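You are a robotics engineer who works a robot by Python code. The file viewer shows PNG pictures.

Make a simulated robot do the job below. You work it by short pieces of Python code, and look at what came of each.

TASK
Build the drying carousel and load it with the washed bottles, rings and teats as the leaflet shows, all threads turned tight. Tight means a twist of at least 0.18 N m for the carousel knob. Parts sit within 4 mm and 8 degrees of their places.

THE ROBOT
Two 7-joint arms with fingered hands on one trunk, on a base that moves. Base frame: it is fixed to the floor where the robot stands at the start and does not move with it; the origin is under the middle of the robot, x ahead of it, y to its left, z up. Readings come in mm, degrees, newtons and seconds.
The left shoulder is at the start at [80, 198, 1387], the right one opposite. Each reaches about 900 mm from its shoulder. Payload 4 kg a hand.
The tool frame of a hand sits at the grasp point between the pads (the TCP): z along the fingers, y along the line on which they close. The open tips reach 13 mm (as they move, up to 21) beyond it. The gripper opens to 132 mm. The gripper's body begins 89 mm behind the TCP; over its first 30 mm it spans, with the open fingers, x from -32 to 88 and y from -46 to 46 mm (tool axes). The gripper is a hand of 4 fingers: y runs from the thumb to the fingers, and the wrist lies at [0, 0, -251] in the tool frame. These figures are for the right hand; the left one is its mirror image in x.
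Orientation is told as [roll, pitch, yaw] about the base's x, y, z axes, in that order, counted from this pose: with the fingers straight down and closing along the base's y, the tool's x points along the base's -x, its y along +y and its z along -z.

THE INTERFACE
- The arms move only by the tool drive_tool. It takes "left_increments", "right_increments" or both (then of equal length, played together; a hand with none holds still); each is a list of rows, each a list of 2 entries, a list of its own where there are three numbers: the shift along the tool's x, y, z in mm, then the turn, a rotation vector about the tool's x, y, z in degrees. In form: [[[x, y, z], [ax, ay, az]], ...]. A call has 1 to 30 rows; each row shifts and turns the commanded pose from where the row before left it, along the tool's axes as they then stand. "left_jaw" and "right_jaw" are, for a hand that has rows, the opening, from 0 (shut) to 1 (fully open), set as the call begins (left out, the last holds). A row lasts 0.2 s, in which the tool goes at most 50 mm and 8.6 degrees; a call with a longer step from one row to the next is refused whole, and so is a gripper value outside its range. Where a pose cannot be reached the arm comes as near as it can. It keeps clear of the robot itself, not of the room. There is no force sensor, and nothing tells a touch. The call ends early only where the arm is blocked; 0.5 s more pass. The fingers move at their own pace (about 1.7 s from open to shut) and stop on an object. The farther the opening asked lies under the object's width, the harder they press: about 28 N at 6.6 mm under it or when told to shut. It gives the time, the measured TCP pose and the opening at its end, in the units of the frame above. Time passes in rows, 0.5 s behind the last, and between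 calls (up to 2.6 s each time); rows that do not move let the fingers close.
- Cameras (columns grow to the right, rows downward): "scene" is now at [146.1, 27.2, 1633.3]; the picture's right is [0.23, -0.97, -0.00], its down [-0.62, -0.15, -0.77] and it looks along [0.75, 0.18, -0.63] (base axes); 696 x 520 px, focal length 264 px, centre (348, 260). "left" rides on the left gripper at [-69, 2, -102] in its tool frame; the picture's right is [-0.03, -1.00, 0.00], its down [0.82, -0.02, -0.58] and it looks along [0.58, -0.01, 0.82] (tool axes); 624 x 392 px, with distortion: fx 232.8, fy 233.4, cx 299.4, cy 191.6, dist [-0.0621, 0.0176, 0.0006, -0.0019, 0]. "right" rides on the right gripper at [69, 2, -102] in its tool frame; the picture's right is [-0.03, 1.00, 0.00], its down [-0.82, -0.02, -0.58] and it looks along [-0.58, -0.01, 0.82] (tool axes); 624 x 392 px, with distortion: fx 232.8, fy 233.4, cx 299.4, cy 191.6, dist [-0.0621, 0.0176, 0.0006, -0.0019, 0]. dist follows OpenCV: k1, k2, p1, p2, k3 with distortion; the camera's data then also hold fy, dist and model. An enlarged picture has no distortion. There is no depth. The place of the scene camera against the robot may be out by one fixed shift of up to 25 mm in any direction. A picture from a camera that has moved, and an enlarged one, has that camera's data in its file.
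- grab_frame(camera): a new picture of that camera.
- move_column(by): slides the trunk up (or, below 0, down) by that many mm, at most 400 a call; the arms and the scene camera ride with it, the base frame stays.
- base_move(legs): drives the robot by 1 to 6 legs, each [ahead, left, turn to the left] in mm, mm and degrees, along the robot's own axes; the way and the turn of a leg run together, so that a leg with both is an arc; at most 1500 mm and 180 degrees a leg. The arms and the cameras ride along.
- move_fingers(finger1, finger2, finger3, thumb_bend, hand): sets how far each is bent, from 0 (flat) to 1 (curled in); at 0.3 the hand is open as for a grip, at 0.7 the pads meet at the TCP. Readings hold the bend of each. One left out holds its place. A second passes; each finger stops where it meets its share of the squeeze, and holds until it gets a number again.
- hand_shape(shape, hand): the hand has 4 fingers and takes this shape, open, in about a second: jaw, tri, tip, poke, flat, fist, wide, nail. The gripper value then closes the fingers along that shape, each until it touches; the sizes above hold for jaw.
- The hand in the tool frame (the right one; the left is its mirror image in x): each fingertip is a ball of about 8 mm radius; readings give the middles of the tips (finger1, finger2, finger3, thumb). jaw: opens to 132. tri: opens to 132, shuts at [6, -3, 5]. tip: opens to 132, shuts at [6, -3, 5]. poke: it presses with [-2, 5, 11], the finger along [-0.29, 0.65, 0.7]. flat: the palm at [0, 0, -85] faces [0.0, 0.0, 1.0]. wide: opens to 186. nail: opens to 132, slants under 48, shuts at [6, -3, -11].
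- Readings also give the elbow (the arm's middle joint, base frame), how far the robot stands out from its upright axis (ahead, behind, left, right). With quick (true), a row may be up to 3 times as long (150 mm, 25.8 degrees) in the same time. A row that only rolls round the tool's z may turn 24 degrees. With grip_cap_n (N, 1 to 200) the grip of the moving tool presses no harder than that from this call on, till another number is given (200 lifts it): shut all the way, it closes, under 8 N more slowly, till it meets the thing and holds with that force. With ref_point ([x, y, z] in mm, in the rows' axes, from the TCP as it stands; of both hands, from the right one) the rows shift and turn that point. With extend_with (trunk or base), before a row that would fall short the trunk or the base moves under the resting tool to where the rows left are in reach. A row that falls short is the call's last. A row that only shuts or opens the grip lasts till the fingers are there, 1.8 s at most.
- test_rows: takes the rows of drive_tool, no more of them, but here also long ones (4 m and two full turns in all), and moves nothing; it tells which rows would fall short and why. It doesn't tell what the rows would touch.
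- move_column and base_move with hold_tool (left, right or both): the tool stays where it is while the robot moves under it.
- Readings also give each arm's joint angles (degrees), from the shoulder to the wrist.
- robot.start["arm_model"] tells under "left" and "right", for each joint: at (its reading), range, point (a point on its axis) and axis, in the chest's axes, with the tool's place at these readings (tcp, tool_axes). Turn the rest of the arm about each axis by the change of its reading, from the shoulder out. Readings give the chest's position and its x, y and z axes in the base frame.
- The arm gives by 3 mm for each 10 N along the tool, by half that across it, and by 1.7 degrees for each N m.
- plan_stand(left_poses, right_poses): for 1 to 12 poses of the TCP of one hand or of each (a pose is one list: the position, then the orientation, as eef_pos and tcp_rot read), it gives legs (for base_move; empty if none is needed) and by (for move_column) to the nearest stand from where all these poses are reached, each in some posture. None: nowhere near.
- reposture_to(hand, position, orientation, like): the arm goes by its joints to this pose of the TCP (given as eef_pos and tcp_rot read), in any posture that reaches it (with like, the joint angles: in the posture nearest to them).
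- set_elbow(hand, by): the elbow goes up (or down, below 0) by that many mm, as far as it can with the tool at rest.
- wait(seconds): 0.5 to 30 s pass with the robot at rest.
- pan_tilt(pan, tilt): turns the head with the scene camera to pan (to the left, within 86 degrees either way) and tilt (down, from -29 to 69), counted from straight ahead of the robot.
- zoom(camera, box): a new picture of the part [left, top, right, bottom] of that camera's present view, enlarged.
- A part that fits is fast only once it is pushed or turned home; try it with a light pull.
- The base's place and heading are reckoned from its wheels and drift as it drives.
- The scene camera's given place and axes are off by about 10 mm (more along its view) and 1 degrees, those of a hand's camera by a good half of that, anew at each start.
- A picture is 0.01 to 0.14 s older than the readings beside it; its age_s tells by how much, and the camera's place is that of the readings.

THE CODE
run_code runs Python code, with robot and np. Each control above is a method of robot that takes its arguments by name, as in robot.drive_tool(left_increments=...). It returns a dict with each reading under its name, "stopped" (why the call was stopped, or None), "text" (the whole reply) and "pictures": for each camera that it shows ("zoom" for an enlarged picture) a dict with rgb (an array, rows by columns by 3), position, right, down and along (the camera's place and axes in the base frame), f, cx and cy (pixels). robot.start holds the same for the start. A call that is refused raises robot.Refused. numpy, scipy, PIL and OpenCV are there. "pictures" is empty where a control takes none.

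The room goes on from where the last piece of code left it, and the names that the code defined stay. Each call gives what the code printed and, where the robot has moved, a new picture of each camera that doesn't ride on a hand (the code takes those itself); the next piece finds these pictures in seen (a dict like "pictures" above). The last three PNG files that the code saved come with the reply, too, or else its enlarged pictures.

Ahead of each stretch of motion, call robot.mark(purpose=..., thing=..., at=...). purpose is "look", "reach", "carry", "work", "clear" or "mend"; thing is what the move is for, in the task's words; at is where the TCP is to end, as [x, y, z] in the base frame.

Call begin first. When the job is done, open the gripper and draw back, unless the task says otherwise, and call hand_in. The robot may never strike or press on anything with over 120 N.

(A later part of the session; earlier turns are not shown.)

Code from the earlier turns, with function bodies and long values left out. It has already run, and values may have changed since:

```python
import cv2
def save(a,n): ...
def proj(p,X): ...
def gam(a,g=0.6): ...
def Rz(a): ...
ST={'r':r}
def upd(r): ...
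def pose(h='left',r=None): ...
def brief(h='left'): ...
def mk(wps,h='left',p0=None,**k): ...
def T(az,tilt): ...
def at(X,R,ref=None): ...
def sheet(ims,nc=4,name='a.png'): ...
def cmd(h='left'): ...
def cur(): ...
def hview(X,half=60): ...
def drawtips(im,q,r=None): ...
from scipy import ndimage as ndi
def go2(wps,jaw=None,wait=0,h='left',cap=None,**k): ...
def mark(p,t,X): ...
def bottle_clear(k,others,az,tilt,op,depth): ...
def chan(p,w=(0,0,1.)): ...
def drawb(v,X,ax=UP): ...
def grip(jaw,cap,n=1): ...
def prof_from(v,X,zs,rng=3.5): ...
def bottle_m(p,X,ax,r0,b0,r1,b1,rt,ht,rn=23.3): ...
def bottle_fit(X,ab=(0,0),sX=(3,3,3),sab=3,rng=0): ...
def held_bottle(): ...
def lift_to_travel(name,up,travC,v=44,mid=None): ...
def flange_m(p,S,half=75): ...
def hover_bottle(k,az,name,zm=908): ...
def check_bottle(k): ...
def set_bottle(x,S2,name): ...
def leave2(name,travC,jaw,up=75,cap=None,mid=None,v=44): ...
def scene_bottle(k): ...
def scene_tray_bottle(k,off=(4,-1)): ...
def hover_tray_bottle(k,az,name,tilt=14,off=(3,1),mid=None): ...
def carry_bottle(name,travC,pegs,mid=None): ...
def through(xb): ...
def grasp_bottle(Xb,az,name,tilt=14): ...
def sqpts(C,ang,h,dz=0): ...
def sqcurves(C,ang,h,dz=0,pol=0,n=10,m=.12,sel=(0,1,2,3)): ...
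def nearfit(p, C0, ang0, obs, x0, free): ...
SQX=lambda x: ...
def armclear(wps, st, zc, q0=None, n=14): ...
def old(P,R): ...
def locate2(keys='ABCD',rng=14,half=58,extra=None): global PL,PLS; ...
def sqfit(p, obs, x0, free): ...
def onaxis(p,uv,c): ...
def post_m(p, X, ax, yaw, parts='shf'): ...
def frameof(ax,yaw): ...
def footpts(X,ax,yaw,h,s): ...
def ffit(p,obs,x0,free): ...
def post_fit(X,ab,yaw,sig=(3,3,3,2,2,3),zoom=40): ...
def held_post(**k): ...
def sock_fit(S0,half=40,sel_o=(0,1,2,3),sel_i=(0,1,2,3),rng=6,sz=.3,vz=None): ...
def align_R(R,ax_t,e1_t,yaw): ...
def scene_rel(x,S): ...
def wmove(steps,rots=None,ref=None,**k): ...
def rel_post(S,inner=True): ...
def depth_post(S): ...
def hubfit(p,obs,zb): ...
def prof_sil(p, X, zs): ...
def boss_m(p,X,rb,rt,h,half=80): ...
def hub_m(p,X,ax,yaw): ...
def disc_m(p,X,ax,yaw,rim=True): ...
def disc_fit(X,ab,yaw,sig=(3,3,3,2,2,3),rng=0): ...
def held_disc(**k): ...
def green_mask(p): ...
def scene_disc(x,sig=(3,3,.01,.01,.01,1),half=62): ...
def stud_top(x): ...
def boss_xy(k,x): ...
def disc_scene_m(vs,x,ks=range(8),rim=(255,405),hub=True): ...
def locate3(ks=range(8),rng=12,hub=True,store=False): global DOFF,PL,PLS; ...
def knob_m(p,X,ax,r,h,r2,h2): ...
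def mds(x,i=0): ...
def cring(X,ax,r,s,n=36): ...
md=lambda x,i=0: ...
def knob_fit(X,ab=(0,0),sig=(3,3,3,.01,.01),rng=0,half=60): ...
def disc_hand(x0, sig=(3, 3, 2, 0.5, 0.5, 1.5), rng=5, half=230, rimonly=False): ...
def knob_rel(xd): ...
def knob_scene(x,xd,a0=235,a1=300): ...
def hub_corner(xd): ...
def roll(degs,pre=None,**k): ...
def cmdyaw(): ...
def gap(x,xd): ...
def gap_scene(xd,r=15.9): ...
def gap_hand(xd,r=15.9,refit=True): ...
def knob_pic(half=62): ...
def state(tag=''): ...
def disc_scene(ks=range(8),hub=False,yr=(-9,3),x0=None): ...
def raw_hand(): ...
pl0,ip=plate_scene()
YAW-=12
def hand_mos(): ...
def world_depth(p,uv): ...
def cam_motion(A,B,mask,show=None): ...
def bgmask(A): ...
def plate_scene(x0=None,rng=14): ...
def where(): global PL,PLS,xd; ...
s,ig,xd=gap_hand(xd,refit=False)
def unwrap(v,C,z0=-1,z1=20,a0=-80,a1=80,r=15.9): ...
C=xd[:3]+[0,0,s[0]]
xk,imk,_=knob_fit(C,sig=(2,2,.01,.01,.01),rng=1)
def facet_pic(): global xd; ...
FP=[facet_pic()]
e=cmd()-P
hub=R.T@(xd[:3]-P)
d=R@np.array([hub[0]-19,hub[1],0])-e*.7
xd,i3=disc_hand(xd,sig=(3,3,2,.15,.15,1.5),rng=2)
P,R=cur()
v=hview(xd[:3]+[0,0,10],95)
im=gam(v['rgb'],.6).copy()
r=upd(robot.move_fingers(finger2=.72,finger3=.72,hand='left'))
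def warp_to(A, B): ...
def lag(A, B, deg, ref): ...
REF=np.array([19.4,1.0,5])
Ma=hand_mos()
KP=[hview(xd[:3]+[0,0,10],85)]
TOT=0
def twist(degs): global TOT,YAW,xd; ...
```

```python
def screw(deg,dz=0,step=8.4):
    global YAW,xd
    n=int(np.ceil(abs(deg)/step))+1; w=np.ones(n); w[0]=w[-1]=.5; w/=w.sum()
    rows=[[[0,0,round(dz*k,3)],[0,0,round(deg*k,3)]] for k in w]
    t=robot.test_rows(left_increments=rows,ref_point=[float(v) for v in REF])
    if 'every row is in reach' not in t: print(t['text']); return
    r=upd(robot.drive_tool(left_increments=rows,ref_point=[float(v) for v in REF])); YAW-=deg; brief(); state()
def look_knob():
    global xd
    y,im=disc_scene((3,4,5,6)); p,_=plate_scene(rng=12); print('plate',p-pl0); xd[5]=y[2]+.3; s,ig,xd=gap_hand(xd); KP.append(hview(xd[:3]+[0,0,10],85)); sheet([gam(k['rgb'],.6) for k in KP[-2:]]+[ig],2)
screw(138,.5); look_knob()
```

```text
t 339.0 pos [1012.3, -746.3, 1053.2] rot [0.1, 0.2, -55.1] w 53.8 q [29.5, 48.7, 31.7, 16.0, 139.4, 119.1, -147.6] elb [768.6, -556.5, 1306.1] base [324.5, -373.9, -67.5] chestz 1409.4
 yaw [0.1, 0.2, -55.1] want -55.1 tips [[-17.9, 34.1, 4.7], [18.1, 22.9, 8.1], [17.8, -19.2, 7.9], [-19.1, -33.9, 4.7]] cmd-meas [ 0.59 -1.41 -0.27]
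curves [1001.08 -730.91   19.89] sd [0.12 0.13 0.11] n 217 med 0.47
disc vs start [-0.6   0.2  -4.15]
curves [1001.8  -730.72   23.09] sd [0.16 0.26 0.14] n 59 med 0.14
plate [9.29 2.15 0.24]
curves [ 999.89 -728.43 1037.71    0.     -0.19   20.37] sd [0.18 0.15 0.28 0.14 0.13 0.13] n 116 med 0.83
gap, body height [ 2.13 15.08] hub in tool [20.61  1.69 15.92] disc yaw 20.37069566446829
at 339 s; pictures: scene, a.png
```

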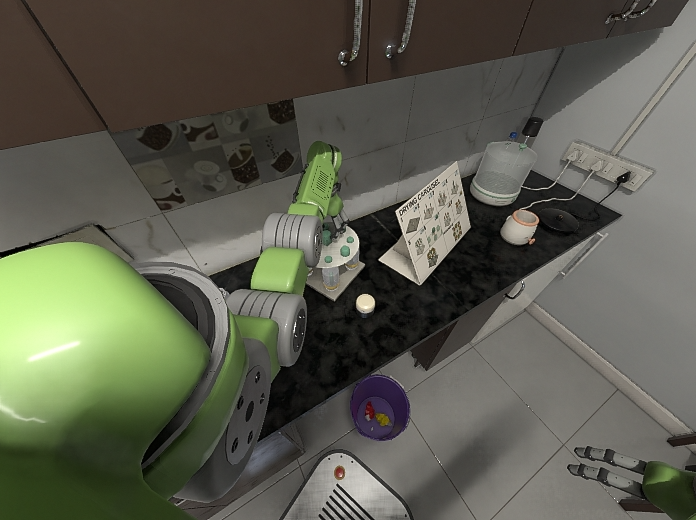

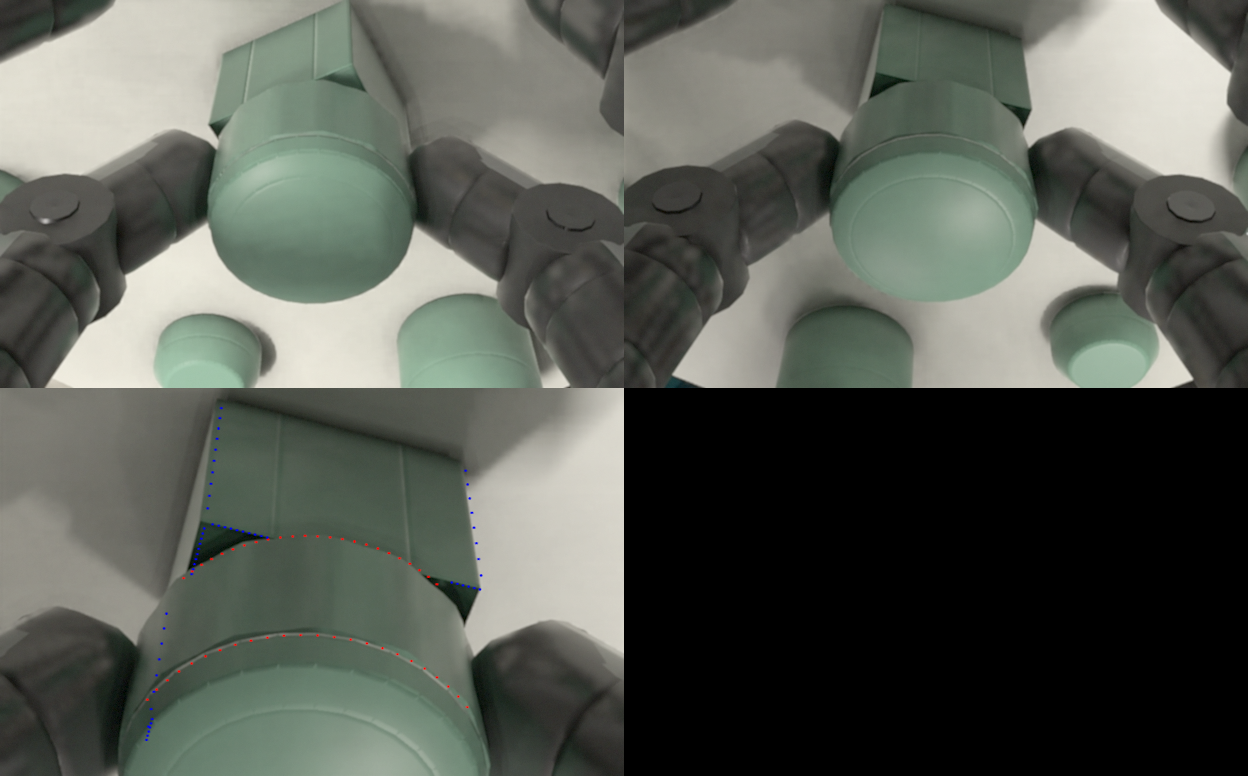

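```python
def swing_back(deg):
    global YAW,xd,REF
    n=int(np.ceil(deg/23))+1; w=np.ones(n); w[0]=w[-1]=.5; w/=w.sum()
    rows=[[[0,0,0],[0,0,0]]]+[[[0,0,0],[0,0,round(-deg*k,3)]] for k in w]+[[[0,0,0],[0,0,0]]]
    t=robot.test_rows(left_increments=rows,ref_point=[float(v) for v in REF])
    if 'every row is in reach' not in t: print(t['text']); return False
    r=upd(robot.drive_tool(left_increments=rows,ref_point=[float(v) for v in REF],quick=True,left_jaw=.40)); YAW+=deg; brief()
    s,ig,xd=gap_hand(xd); P,R=cur(); hub=R.T@(xd[:3]-P); print('hub',hub); return hub
def screw(deg,dz=0,step=8.4):
    global YAW,xd
    n=int(np.ceil(abs(deg)/step))+1; w=np.ones(n); w[0]=w[-1]=.5; w/=w.sum()
    rows=[[[0,0,round(dz*k,3)],[0,0,round(deg*k,3)]] for k in w]
    t=robot.test_rows(left_increments=rows,ref_point=[float(v) for v in REF])
    if 'every row is in reach' not in t: print(t['text']); return
    r=upd(robot.drive_tool(left_increments=rows,ref_point=[float(v) for v in REF],**({'quick':True} if step>8.5 else {}))); YAW-=deg; brief(); state()
REF=np.array([19.8,1.2,5]); hub=swing_back(312)
if hub is not False and abs(hub[0]-19.4)<2.2 and abs(hub[1])<3.5:
    r=upd(robot.move_fingers(finger2=.72,finger3=.72,hand='left')); print(r['left_fingertips']); KP.append(hview(xd[:3]+[0,0,10],85)); REF=np.array([(hub[0]+19.4)/2,hub[1]*.8,5])
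    screw(312,1.1,step=12); look_knob()
```

```text
t 343.4 pos [996.5, -748.5, 1053.6] rot [-0.5, 0.2, -103.1] w 52.3 q [28.6, 54.6, -1.0, 55.2, 125.8, 140.4, 151.8] elb [759.5, -559.5, 1240.7] base [324.6, -374.0, -67.6] chestz 1409.9
curves [1002.88 -728.15 1037.75    0.05   -0.09   20.53] sd [0.16 0.14 0.2  0.12 0.12 0.12] n 122 med 0.83
gap, body height [ 2.23 15.15] hub in tool [21.24  2.19 15.04] disc yaw 20.532561921713626
hub [21.49  2.01 15.47]
[[-17.9, 34.1, 4.7], [17.6, 23.2, 6.9], [17.4, -20.1, 6.8], [-19.1, -33.9, 4.7]]
t 350.5 pos [1013.9, -747.2, 1053.1] rot [0.0, 0.4, -55.3] w 53.6 q [29.6, 48.7, 31.6, 16.6, 139.2, 119.8, -148.2] elb [766.2, -555.8, 1302.8] base [324.6, -374.0, -67.6] chestz 1411.0
 yaw [0.0, 0.4, -55.3] want -55.1 tips [[-17.9, 34.1, 4.7], [18.7, 22.0, 7.4], [17.4, -20.1, 6.8], [-19.1, -33.9, 4.7]] cmd-meas [-0.09 -0.31 -0.32]
curves [1000.86 -730.7    19.88] sd [0.13 0.13 0.11] n 213 med 0.44
disc vs start [-0.82  0.4  -4.16]
curves [1002.12 -730.69   23.09] sd [0.16 0.26 0.14] n 59 med 0.11
plate [9.61 2.17 0.24]
curves [ 999.95 -727.88 1037.52   -0.01   -0.02   20.28] sd [0.17 0.15 0.28 0.14 0.13 0.12] n 126 med 0.83
gap, body height [ 1.27 15.18] hub in tool [21.79  1.73 15.96] disc yaw 20.282153756050832
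at 350 s; pictures: scene, a.png
```

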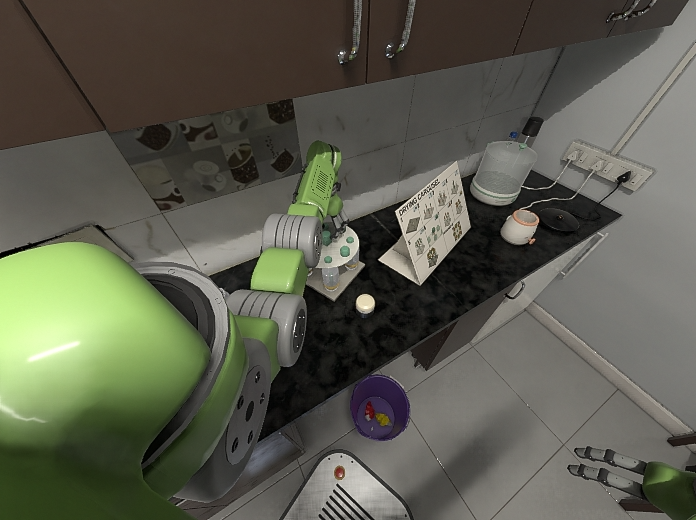

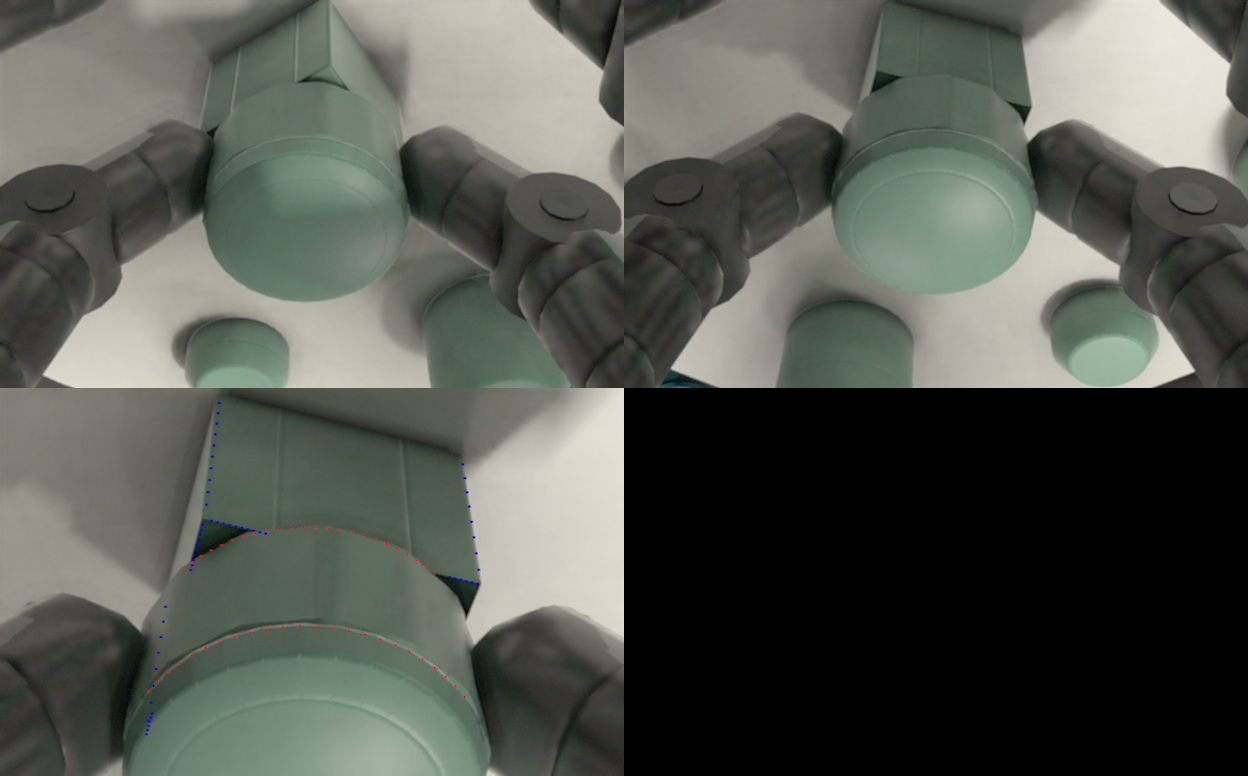

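```python
def swing_back(deg,shift=(0,0,0)):
    global YAW,xd,REF
    n=int(np.ceil(deg/23))+1; w=np.ones(n); w[0]=w[-1]=.5; w/=w.sum()
    rows=[[[0,0,0],[0,0,0]]]+[[[0,0,0],[0,0,round(-deg*k,3)]] for k in w]+[[[0,0,0],[0,0,0]]]; rows[-2][0]=[float(v) for v in shift]
    t=robot.test_rows(left_increments=rows,ref_point=[float(v) for v in REF])
    if 'every row is in reach' not in t: print(t['text']); return False
    r=upd(robot.drive_tool(left_increments=rows,ref_point=[float(v) for v in REF],quick=True,left_jaw=.40)); YAW+=deg; brief()
    s,ig,xd=gap_hand(xd); P,R=cur(); hub=R.T@(xd[:3]-P); print('hub',hub); return hub
REF=np.array([21.2,1.6,5]); hub=swing_back(312,(1.3,.8,0))
if hub is not False and abs(hub[0]-19.4)<2.4 and abs(hub[1])<3.5:
    r=upd(robot.move_fingers(finger2=.72,finger3=.72,hand='left')); print(r['left_fingertips']); KP.append(hview(xd[:3]+[0,0,10],85)); REF=np.array([(2*hub[0]+19.4)/3,hub[1]*.8,5])
    screw(200,.7,step=12); look_knob()
```

```text
t 354.1 pos [998.3, -748.1, 1053.1] rot [-0.1, 0.1, -102.8] w 53.2 q [28.6, 54.7, -1.6, 55.9, 125.7, 140.3, 151.9] elb [759.5, -555.2, 1237.6] base [324.6, -374.0, -67.6] chestz 1411.0
curves [1002.1  -727.28 1038.51    0.03    0.07   20.43] sd [0.16 0.14 0.2  0.12 0.12 0.12] n 124 med 0.79
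gap, body height [ 1.12 14.99] hub in tool [21.06  1.24 15.29] disc yaw 20.426635158237232
hub [21.32  0.2  14.98]
[[-18.5, 35.3, 5.9], [17.9, 21.9, 7.1], [17.7, -19.5, 7.4], [-19.6, -34.5, 4.3]]
t 359.3 pos [1015.9, -708.8, 1052.8] rot [0.1, 0.0, 56.9] w 54.9 q [32.5, 41.5, 26.8, 38.0, 129.6, 134.9, -48.4] elb [765.7, -533.4, 1257.0] base [324.6, -373.9, -67.5] chestz 1409.6
 yaw [0.1, 0.0, 56.9] want 56.9 tips [[-18.5, 35.3, 5.9], [17.8, 20.0, 6.9], [17.7, -19.5, 7.4], [-19.6, -34.5, 4.3]] cmd-meas [-2.03 -3.48 -0.97]
curves [1000.41 -730.86   18.5 ] sd [0.12 0.11 0.1 ] n 222 med 0.45
disc vs start [-1.27  0.25 -5.54]
curves [1001.7  -730.75   23.09] sd [0.16 0.26 0.14] n 59 med 0.17
plate [9.19 2.11 0.24]
curves [ 999.72 -731.   1038.47    0.02    0.01   19.21] sd [0.21 0.17 0.28 0.14 0.12 0.14] n 95 med 0.48
gap, body height [ 0.74 14.83] hub in tool [26.88 -0.06 16.38] disc yaw 19.205190874635235
at 359 s; pictures: scene, a.png
```

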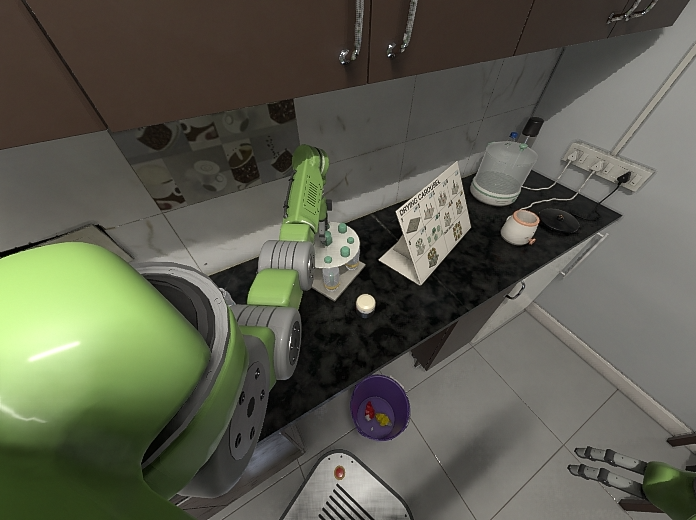

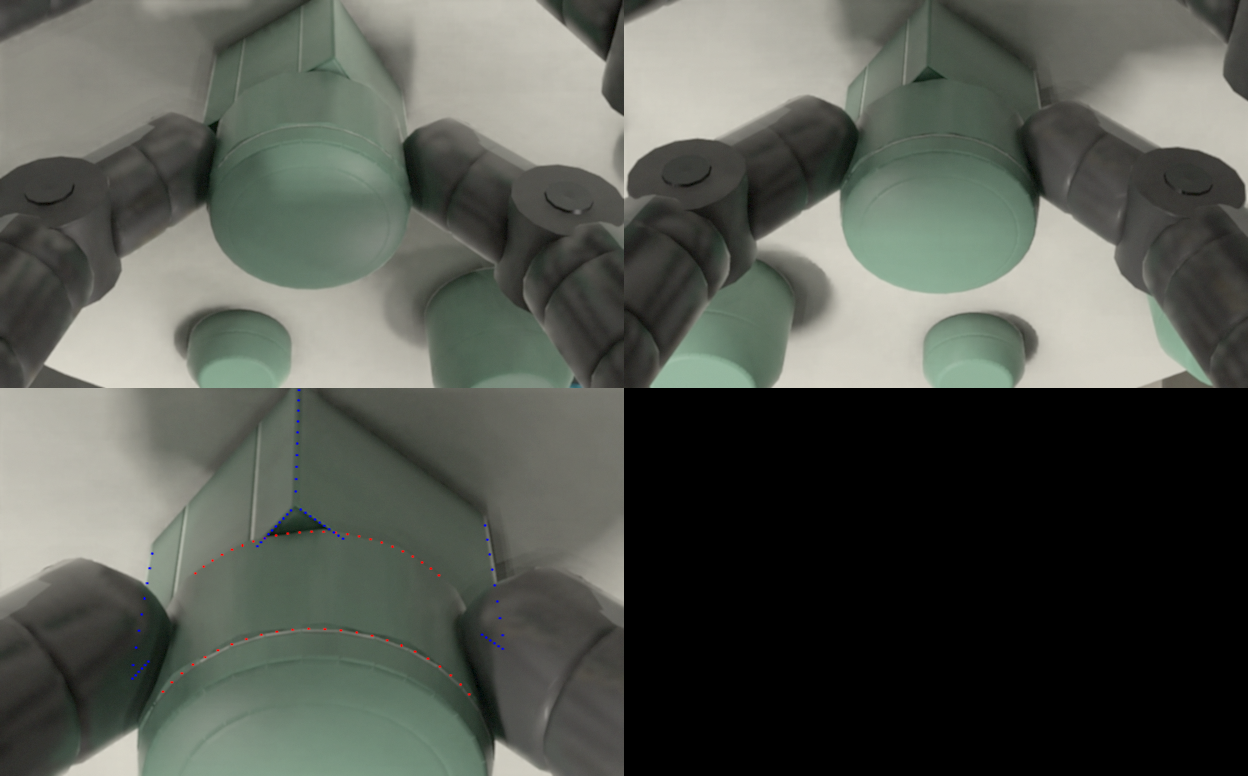

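```python
r=upd(robot.drive_tool(left_increments=[[[0,0,0],[0,0,0]],[[1.8,0,0],[0,0,0]],[[1.8,0,0],[0,0,0]]],left_jaw=.38)); brief(); state()
look_knob(); P,R=cur(); hub=R.T@(xd[:3]-P); print(hub); FP=[facet_pic()]; save(FP[0],'b.png')
```

```text
t 361.0 pos [1011.7, -714.1, 1052.7] rot [0.1, 0.0, 56.8] w 49.7 q [32.0, 41.5, 26.6, 38.0, 129.8, 134.9, -48.0] elb [763.1, -536.3, 1257.4] base [324.5, -374.0, -67.5] chestz 1409.8
 yaw [0.1, 0.0, 56.8] want 56.9 tips [[-18.1, 34.1, 6.2], [18.7, 33.3, 5.7], [17.5, -33.3, 5.9], [-19.0, -33.3, 4.9]] cmd-meas [ 0.25 -0.39 -0.15]
curves [1000.55 -731.07   18.44] sd [0.12 0.11 0.1 ] n 220 med 0.46
disc vs start [-1.13  0.03 -5.6 ]
curves [1001.59 -731.17   22.94] sd [0.16 0.26 0.14] n 59 med 0.12
plate [9.07 1.7  0.09]
curves [1000.42 -730.84 1037.7     0.01   -0.02   19.17] sd [0.21 0.17 0.28 0.14 0.12 0.13] n 103 med 0.54
gap, body height [ 0.93 15.1 ] hub in tool [18.6  -0.9  15.73] disc yaw 19.165369882609532
[19.58 -0.13 15.36]
curves [1000.97 -729.35 1040.4     0.     -0.  ] sd [0.1  0.12 0.01 0.01 0.01] n 73 med 0.84
knob base in tool [17.41 -0.13 13.03] [-0.  0. -1.]
at 361 s; pictures: scene, a.png, b.png
```

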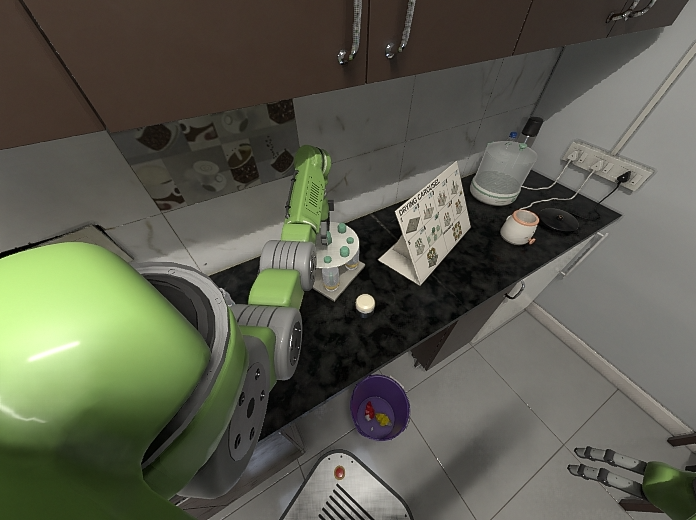

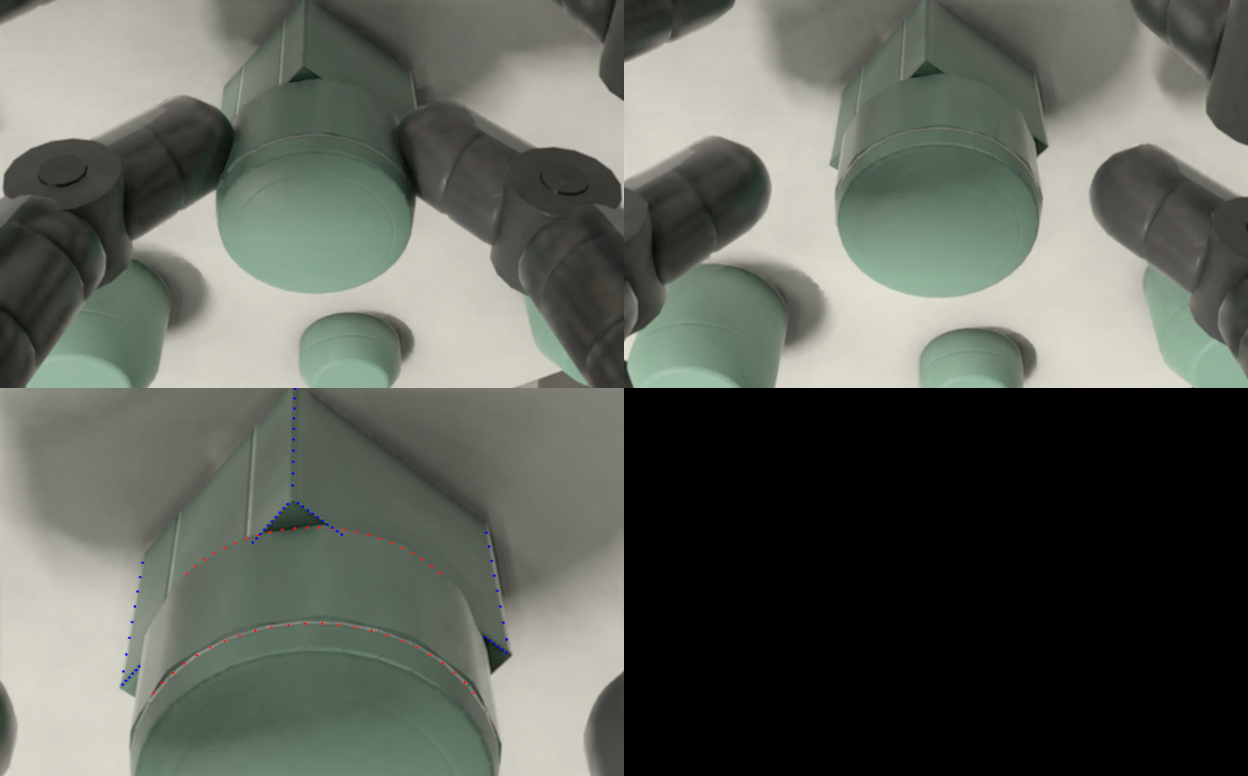

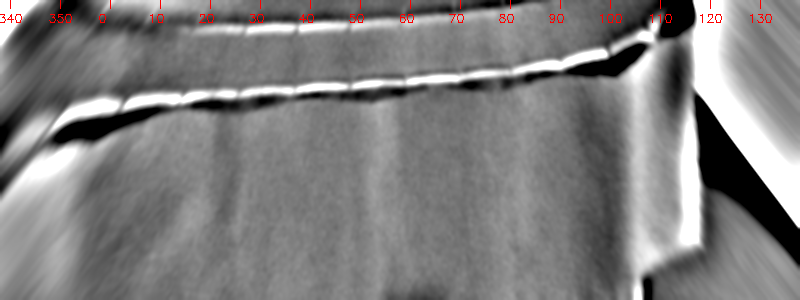

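```python
def facet_pic(g=.8):
    global xd
    C=xd[:3]+[0,0,g]; v=hview(C+[0,0,6],58); xk,imk,_=knob_fit(C,sig=(2,2,.01,.01,.01),rng=1); return unwrap(v,xk[:3],z0=2)
FP=[facet_pic()]
wmove([[0,0,2.4]]); r=upd(robot.move_fingers(finger2=.72,finger3=.72,hand='left')); print(r['left_fingertips'],r['left_bend']); brief()
xd,i3=disc_hand(xd,sig=(3,3,2,.15,.15,1.5),rng=2); v=hview(xd[:3]+[0,0,10],85); hub=v['R'].T@(xd[:3]-v['P']); print('hub',hub)
REF=np.array([hub[0],hub[1],5]); Ma=hand_mos(); KP=[v]; TOT=0
Mb=twist([4,4,2])
```

```text
curves [1000.93 -729.95 1038.5    -0.     -0.  ] sd [0.12 0.12 0.01 0.01 0.01] n 73 med 1.01
knob base in tool [17.93 -0.43 14.93] [-0.  0. -1.]
t 361.5 pos [1011.6, -715.6, 1055.9] rot [0.1, 0.0, 56.8] w 49.7 q [32.0, 41.8, 26.8, 37.8, 129.6, 135.2, -48.2] elb [765.7, -538.0, 1254.8] base [324.6, -374.0, -67.5] chestz 1409.8
[[-18.1, 34.1, 6.2], [18.7, 21.3, 7.2], [17.9, -21.1, 6.9], [-19.0, -33.3, 4.9]] [0.54, 0.61, 0.61, 0.55]
t 362.4 pos [1011.5, -715.6, 1056.4] rot [0.1, 0.0, 56.8] w 52.2 q [32.0, 41.8, 26.8, 37.8, 129.6, 135.2, -48.2] elb [763.8, -534.8, 1259.2] base [324.6, -374.0, -67.6] chestz 1409.8
curves [1001.12 -731.52 1037.04   -0.03   -0.09   18.77] sd [0.19 0.14 0.28 0.14 0.12 0.12] n 105 med 0.53
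hub [19.01 -0.03 18.76]
 yaw [0.4, 0.1, 47.3] want 46.9 tips [[-18.1, 34.1, 6.2], [18.7, 21.3, 7.2], [17.9, -21.1, 6.9], [-19.0, -33.3, 4.9]] cmd-meas [ 0.15  0.41 -1.38]
hand moved (tool axes) [-0.76  1.28 -0.25 -0.28  0.06 -0.82] sd [0.36 0.64 0.24 0.07 0.06 0.05] inliers 43 of 82
curves [1000.61 -731.05   18.2 ] sd [0.12 0.11 0.1 ] n 213 med 0.42
disc vs start [-1.07  0.05 -5.84]
curves [1001.74 -731.19   22.93] sd [0.16 0.26 0.14] n 59 med 0.03
plate [9.22 1.67 0.08]
curves [1000.39 -731.21 1037.96   -0.07   -0.14   18.41] sd [0.19 0.15 0.27 0.13 0.12 0.11] n 123 med 0.49
curves [1000.71 -730.7  1038.76    0.      0.  ] sd [0.1  0.11 0.01 0.01 0.01] n 82 med 0.92
knob base in tool [19.23  0.12 18.28] [ 0.    0.01 -1.  ]
at 363 s; pictures: scene, a.png, b.png
```

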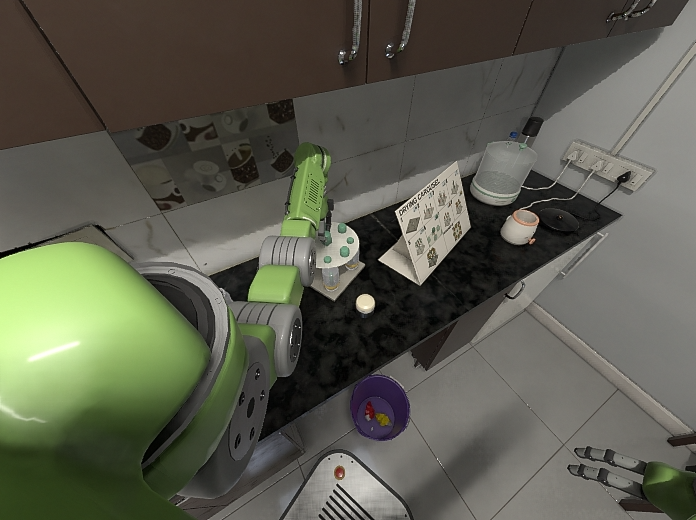

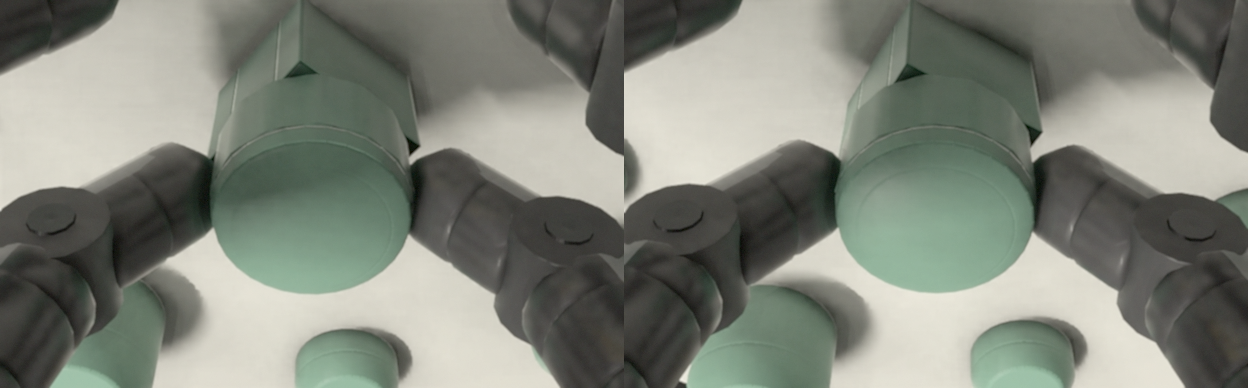

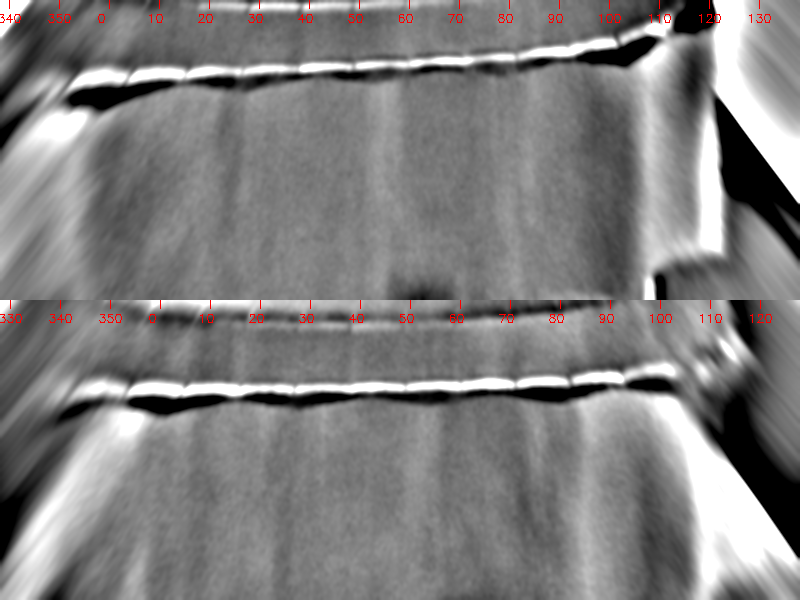

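```python
mark("mend","carousel base, slid by the fingers",pose()[0]+[-9.2,-1.7,0])
wmove([[0,0,0],[-3,-.55,0],[-4.3,-.8,0],[-3.7,-.7,0]],rots=[[0,0,1.5],[0,0,0],[0,0,0],[0,0,0]],ref=REF); YAW+=1.5; state()
ims=where(); FP.append(facet_pic()); sheet(ims,2); sheet(FP[-2:],1,'b.png')
```

```text
t 364.5 pos [1008.0, -716.2, 1059.4] rot [-0.5, 0.0, 48.6] w 52.2 q [31.5, 39.6, 29.8, 37.9, 129.0, 135.7, -56.1] elb [758.3, -533.7, 1256.0] base [324.7, -373.9, -67.5] chestz 1409.8
 yaw [-0.5, 0.0, 48.6] want 48.4 tips [[-18.1, 34.1, 6.2], [17.5, 18.2, 6.9], [17.2, -24.1, 7.9], [-19.0, -33.3, 4.9]] cmd-meas [-5.8  -1.98 -3.01]
curves [1001.57 -731.45   22.92] sd [0.16 0.26 0.14] n 59 med 0.07
plate vs its first place [9.06 1.42 0.07]
curves [ 998.51 -732.58   18.11] sd [0.15 0.14 0.12] n 216 med 0.82
disc vs start [-2.66 -0.77 -5.76]
curves [ 998.65 -733.09 1038.96   -0.01   -0.07   18.22] sd [0.17 0.16 0.28 0.14 0.13 0.13] n 93 med 0.82
hub in tool [18.56 -3.79 19.99]
curves [ 998.86 -732.04 1039.76    0.     -0.  ] sd [0.1  0.1  0.01 0.01 0.01] n 68 med 0.5
knob base in tool [17.28 -3.08 18.76] [-0.   -0.01 -1.  ]
at 364 s; pictures: scene, a.png, b.png
```

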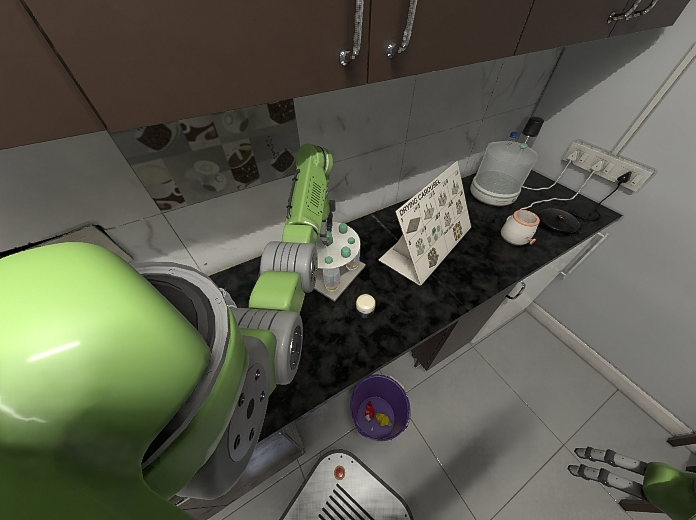

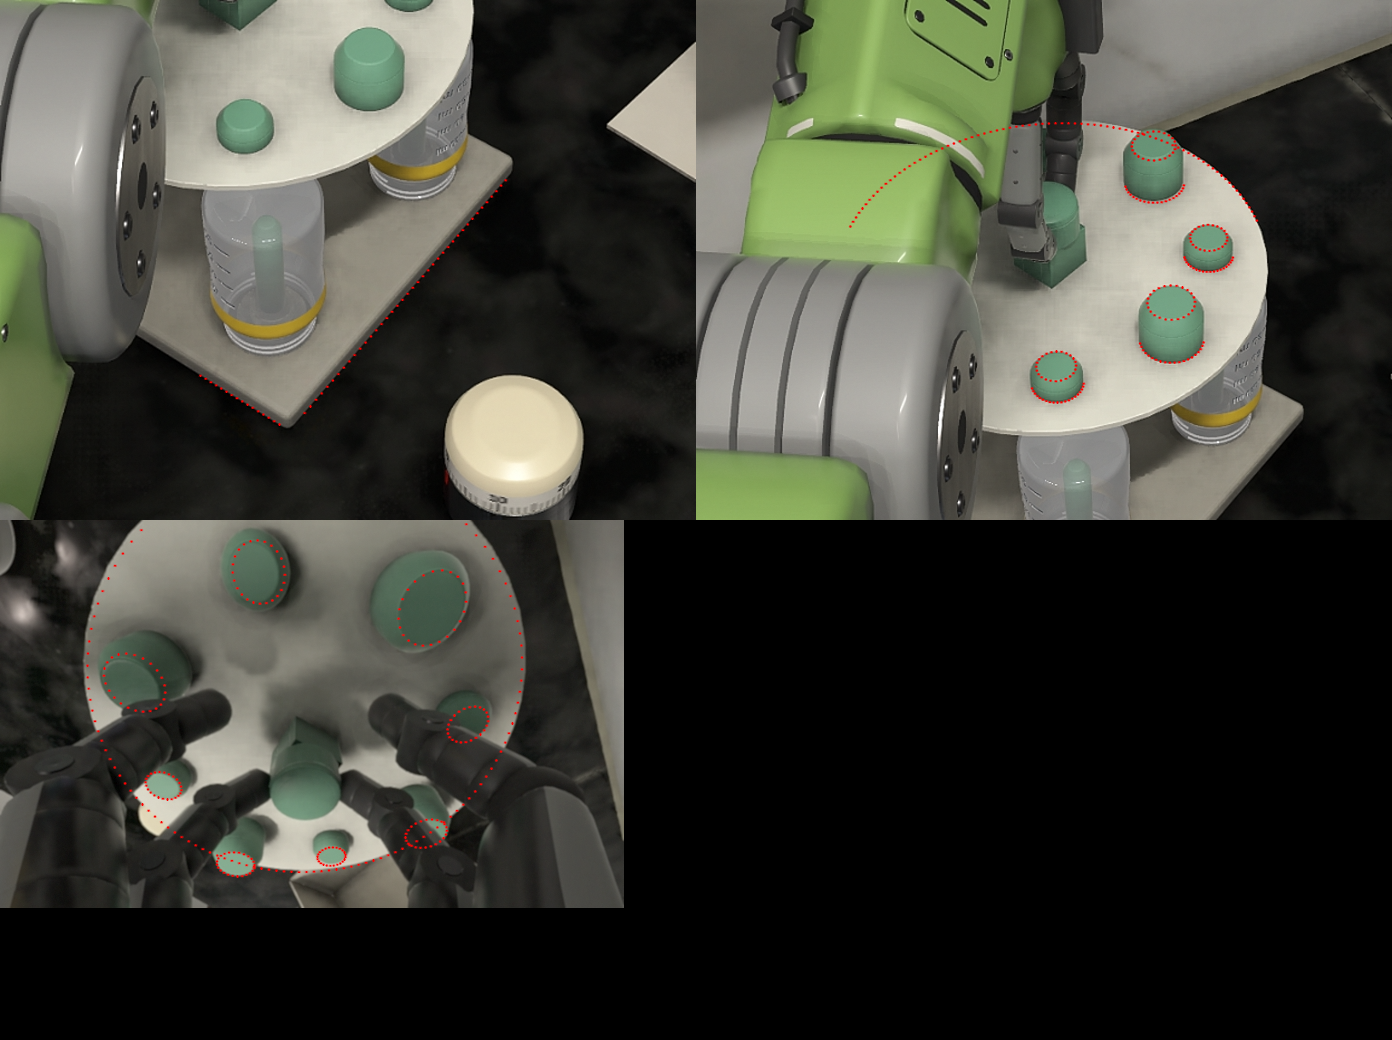

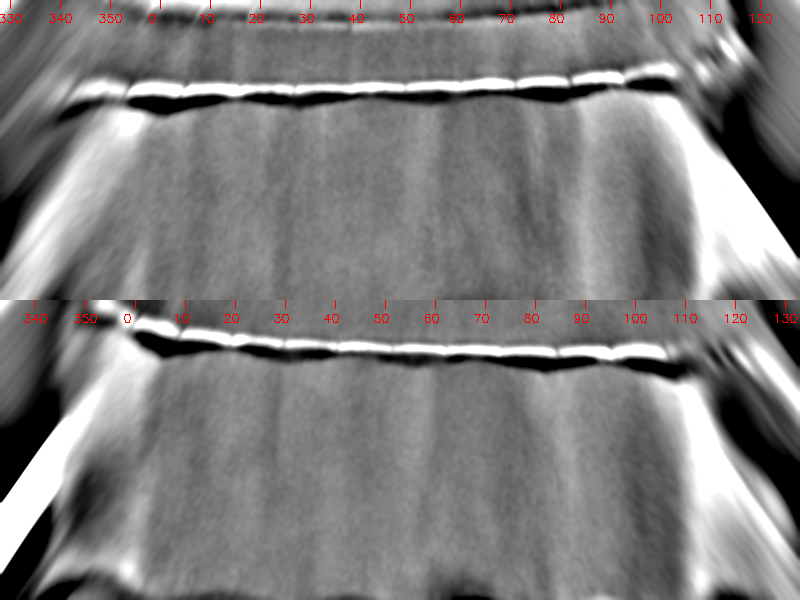

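```python
mark("mend","carousel base, slid by the fingers",pose()[0]+[5,1,-3])
wmove([[3.5,.7,0],[4,.7,0],[3.2,.6,0]]); state(); M1=hand_mos()
ims=where(); FP.append(facet_pic()); sheet(ims,2); sheet(FP[-3:],1,'b.png')
```

```text
t 365.3 pos [1012.3, -717.2, 1056.2] rot [0.0, 0.1, 48.5] w 52.2 q [32.1, 42.3, 27.1, 36.3, 130.5, 133.9, -55.7] elb [766.3, -539.4, 1259.2] base [324.4, -374.0, -67.6] chestz 1410.8
 yaw [0.0, 0.1, 48.5] want 48.4 tips [[-18.1, 34.1, 6.2], [18.4, 20.3, 6.7], [18.3, -21.0, 8.3], [-19.0, -33.3, 4.9]] cmd-meas [ 0.62  1.4  -0.31]
curves [1001.66 -731.25   22.94] sd [0.16 0.26 0.14] n 59 med 0.09
plate vs its first place [9.15 1.61 0.09]
curves [1000.52 -731.29   18.23] sd [0.12 0.11 0.1 ] n 214 med 0.45
disc vs start [-0.73  0.33 -5.65]
curves [1000.92 -732.52 1037.48   -0.03   -0.03   18.73] sd [0.19 0.16 0.27 0.13 0.12 0.12] n 114 med 0.49
hub in tool [19.09 -1.09 18.92]
curves [1001.3  -732.19 1038.28    0.      0.  ] sd [0.1  0.1  0.01 0.01 0.01] n 83 med 0.88
knob base in tool [18.73 -0.56 18.25] [ 0. -0. -1.]
at 365 s; pictures: scene, a.png, b.png
```

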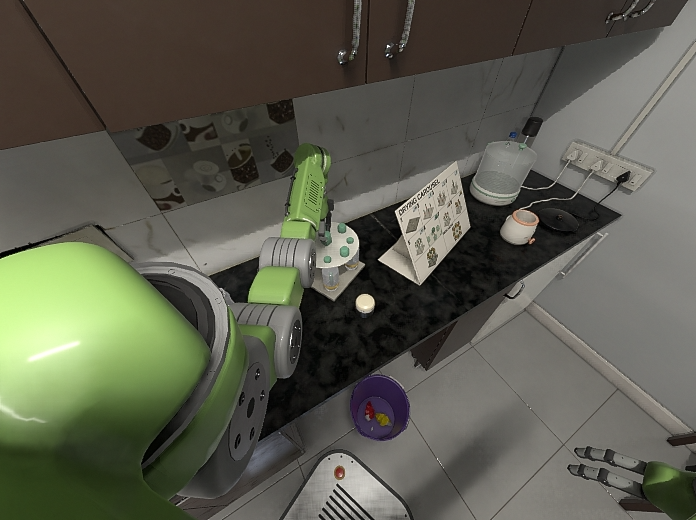

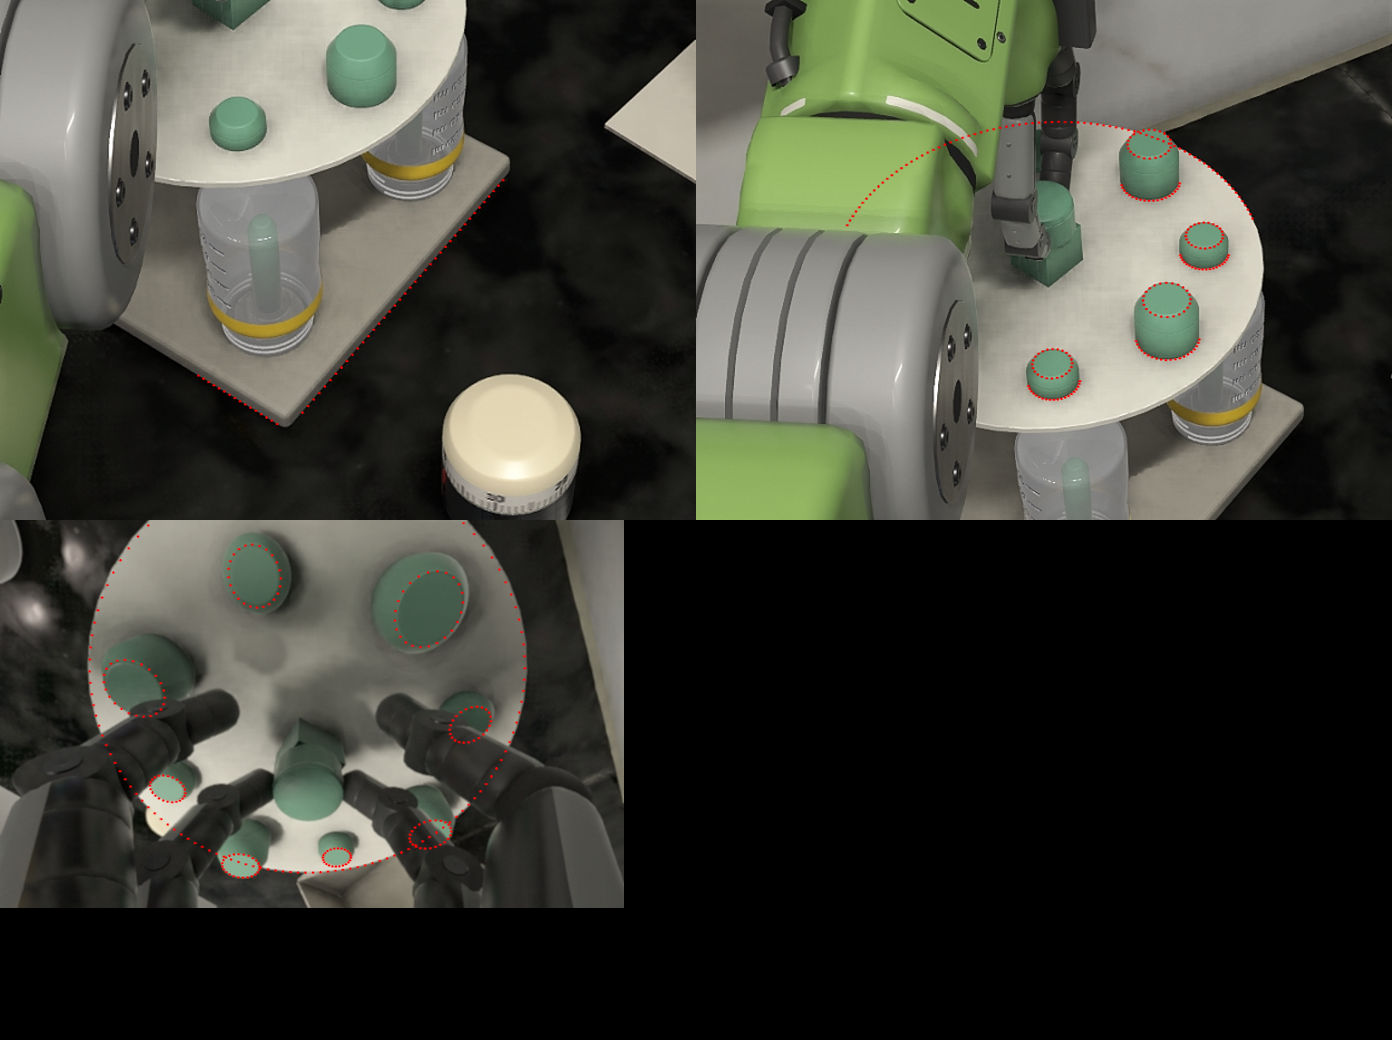

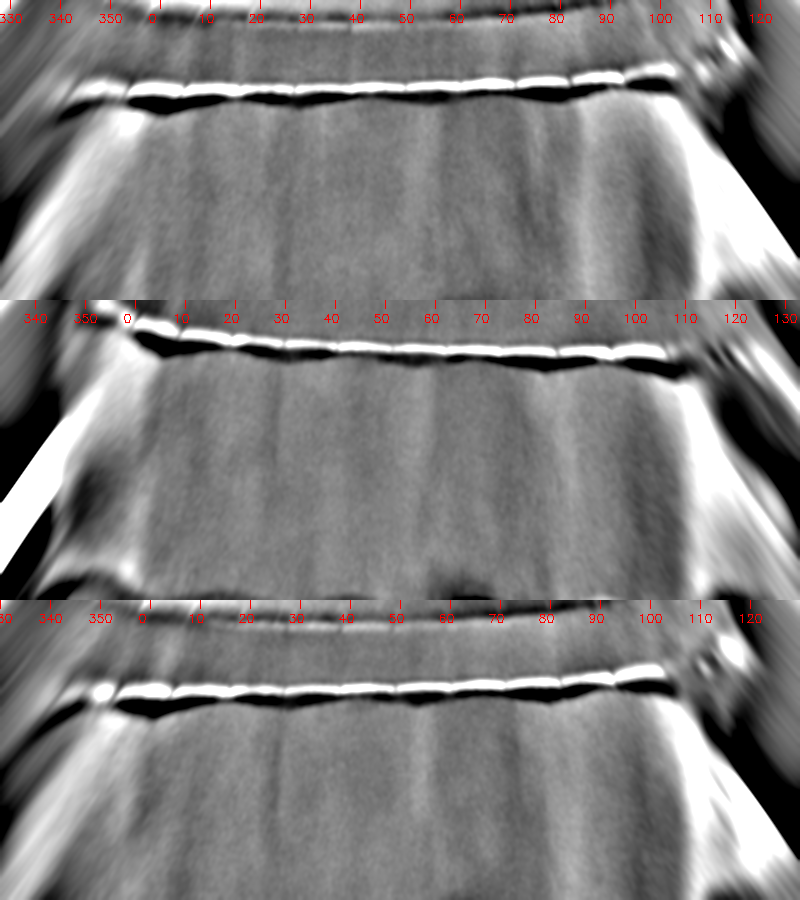

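```python
aB=xd[5]+180-.3; cB=xd[:3]+Rz(aB)@[80.6,0,0]; w=at([cB[0],cB[1],1026.5],T(aB+2.5,0),np.array([19,3.5,5.7])); mark("mend","disc, twisted in its play",w[0])
P,R=pose(); ws=[(P+[0,0,26],R),(w[0]+[0,0,46],w[1]),w]
t=robot.test_rows(left_increments=mk(ws,p0=(cmd(),R),v=26,end=.2,start=.3,blend=14)); print(t['text'][:60])
go2(ws,jaw=.38,wait=1,v=26,end=.2,start=.3,blend=14)
def boss_look():
    global xd
    y,im=disc_scene((5,6,7),yr=(-7,3)); xd[5]=y[2]+.3; xd,i3=disc_hand(xd,sig=(3,3,2,.15,.15,1.5),rng=2); P,R=cur(); b=R.T@(xd[:3]+Rz(xd[5]+180)@[80.6,0,-25]-P); print('boss in tool',b,'cmd-meas',cmd()-P,ST['r']['left_fingertips'])
    v=hview(P+R@[10,0,5],200); i4=gam(v['rgb'],.7).copy(); drawtips(i4,v); sheet([im,i3,i4],2); return b
b=boss_look()
```

```text
every row is in reach
left fingertips at the last pose, as n
rows 13 err [-0.95  0.59  0.5 ] [ 0.35 -0.08 -0.33]
t 368.2 pos [942.5, -753.9, 1032.7] rot [0.3, -0.2, 20.6] w 50.2 q [24.6, 30.1, 37.8, 38.3, 129.4, 135.0, -76.8] elb [718.1, -544.8, 1233.1] base [324.6, -374.0, -67.6] chestz 1410.8
curves [1000.22 -730.38   19.02] sd [0.39 0.38 0.38] n 71 med 0.77
disc vs start [-1.04  1.23 -4.86]
curves [1000.4  -729.78 1040.14   -0.03   -0.04   18.78] sd [0.2  0.21 0.23 0.14 0.14 0.16] n 38 med 0.76
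boss in tool [17.67  4.54 17.96] cmd-meas [ 1.14 -0.61 -0.97] [[-18.1, 34.1, 6.2], [18.4, 32.9, 6.2], [18.0, -33.4, 5.3], [-19.0, -33.3, 4.9]]
at 368 s; pictures: scene, a.png
```

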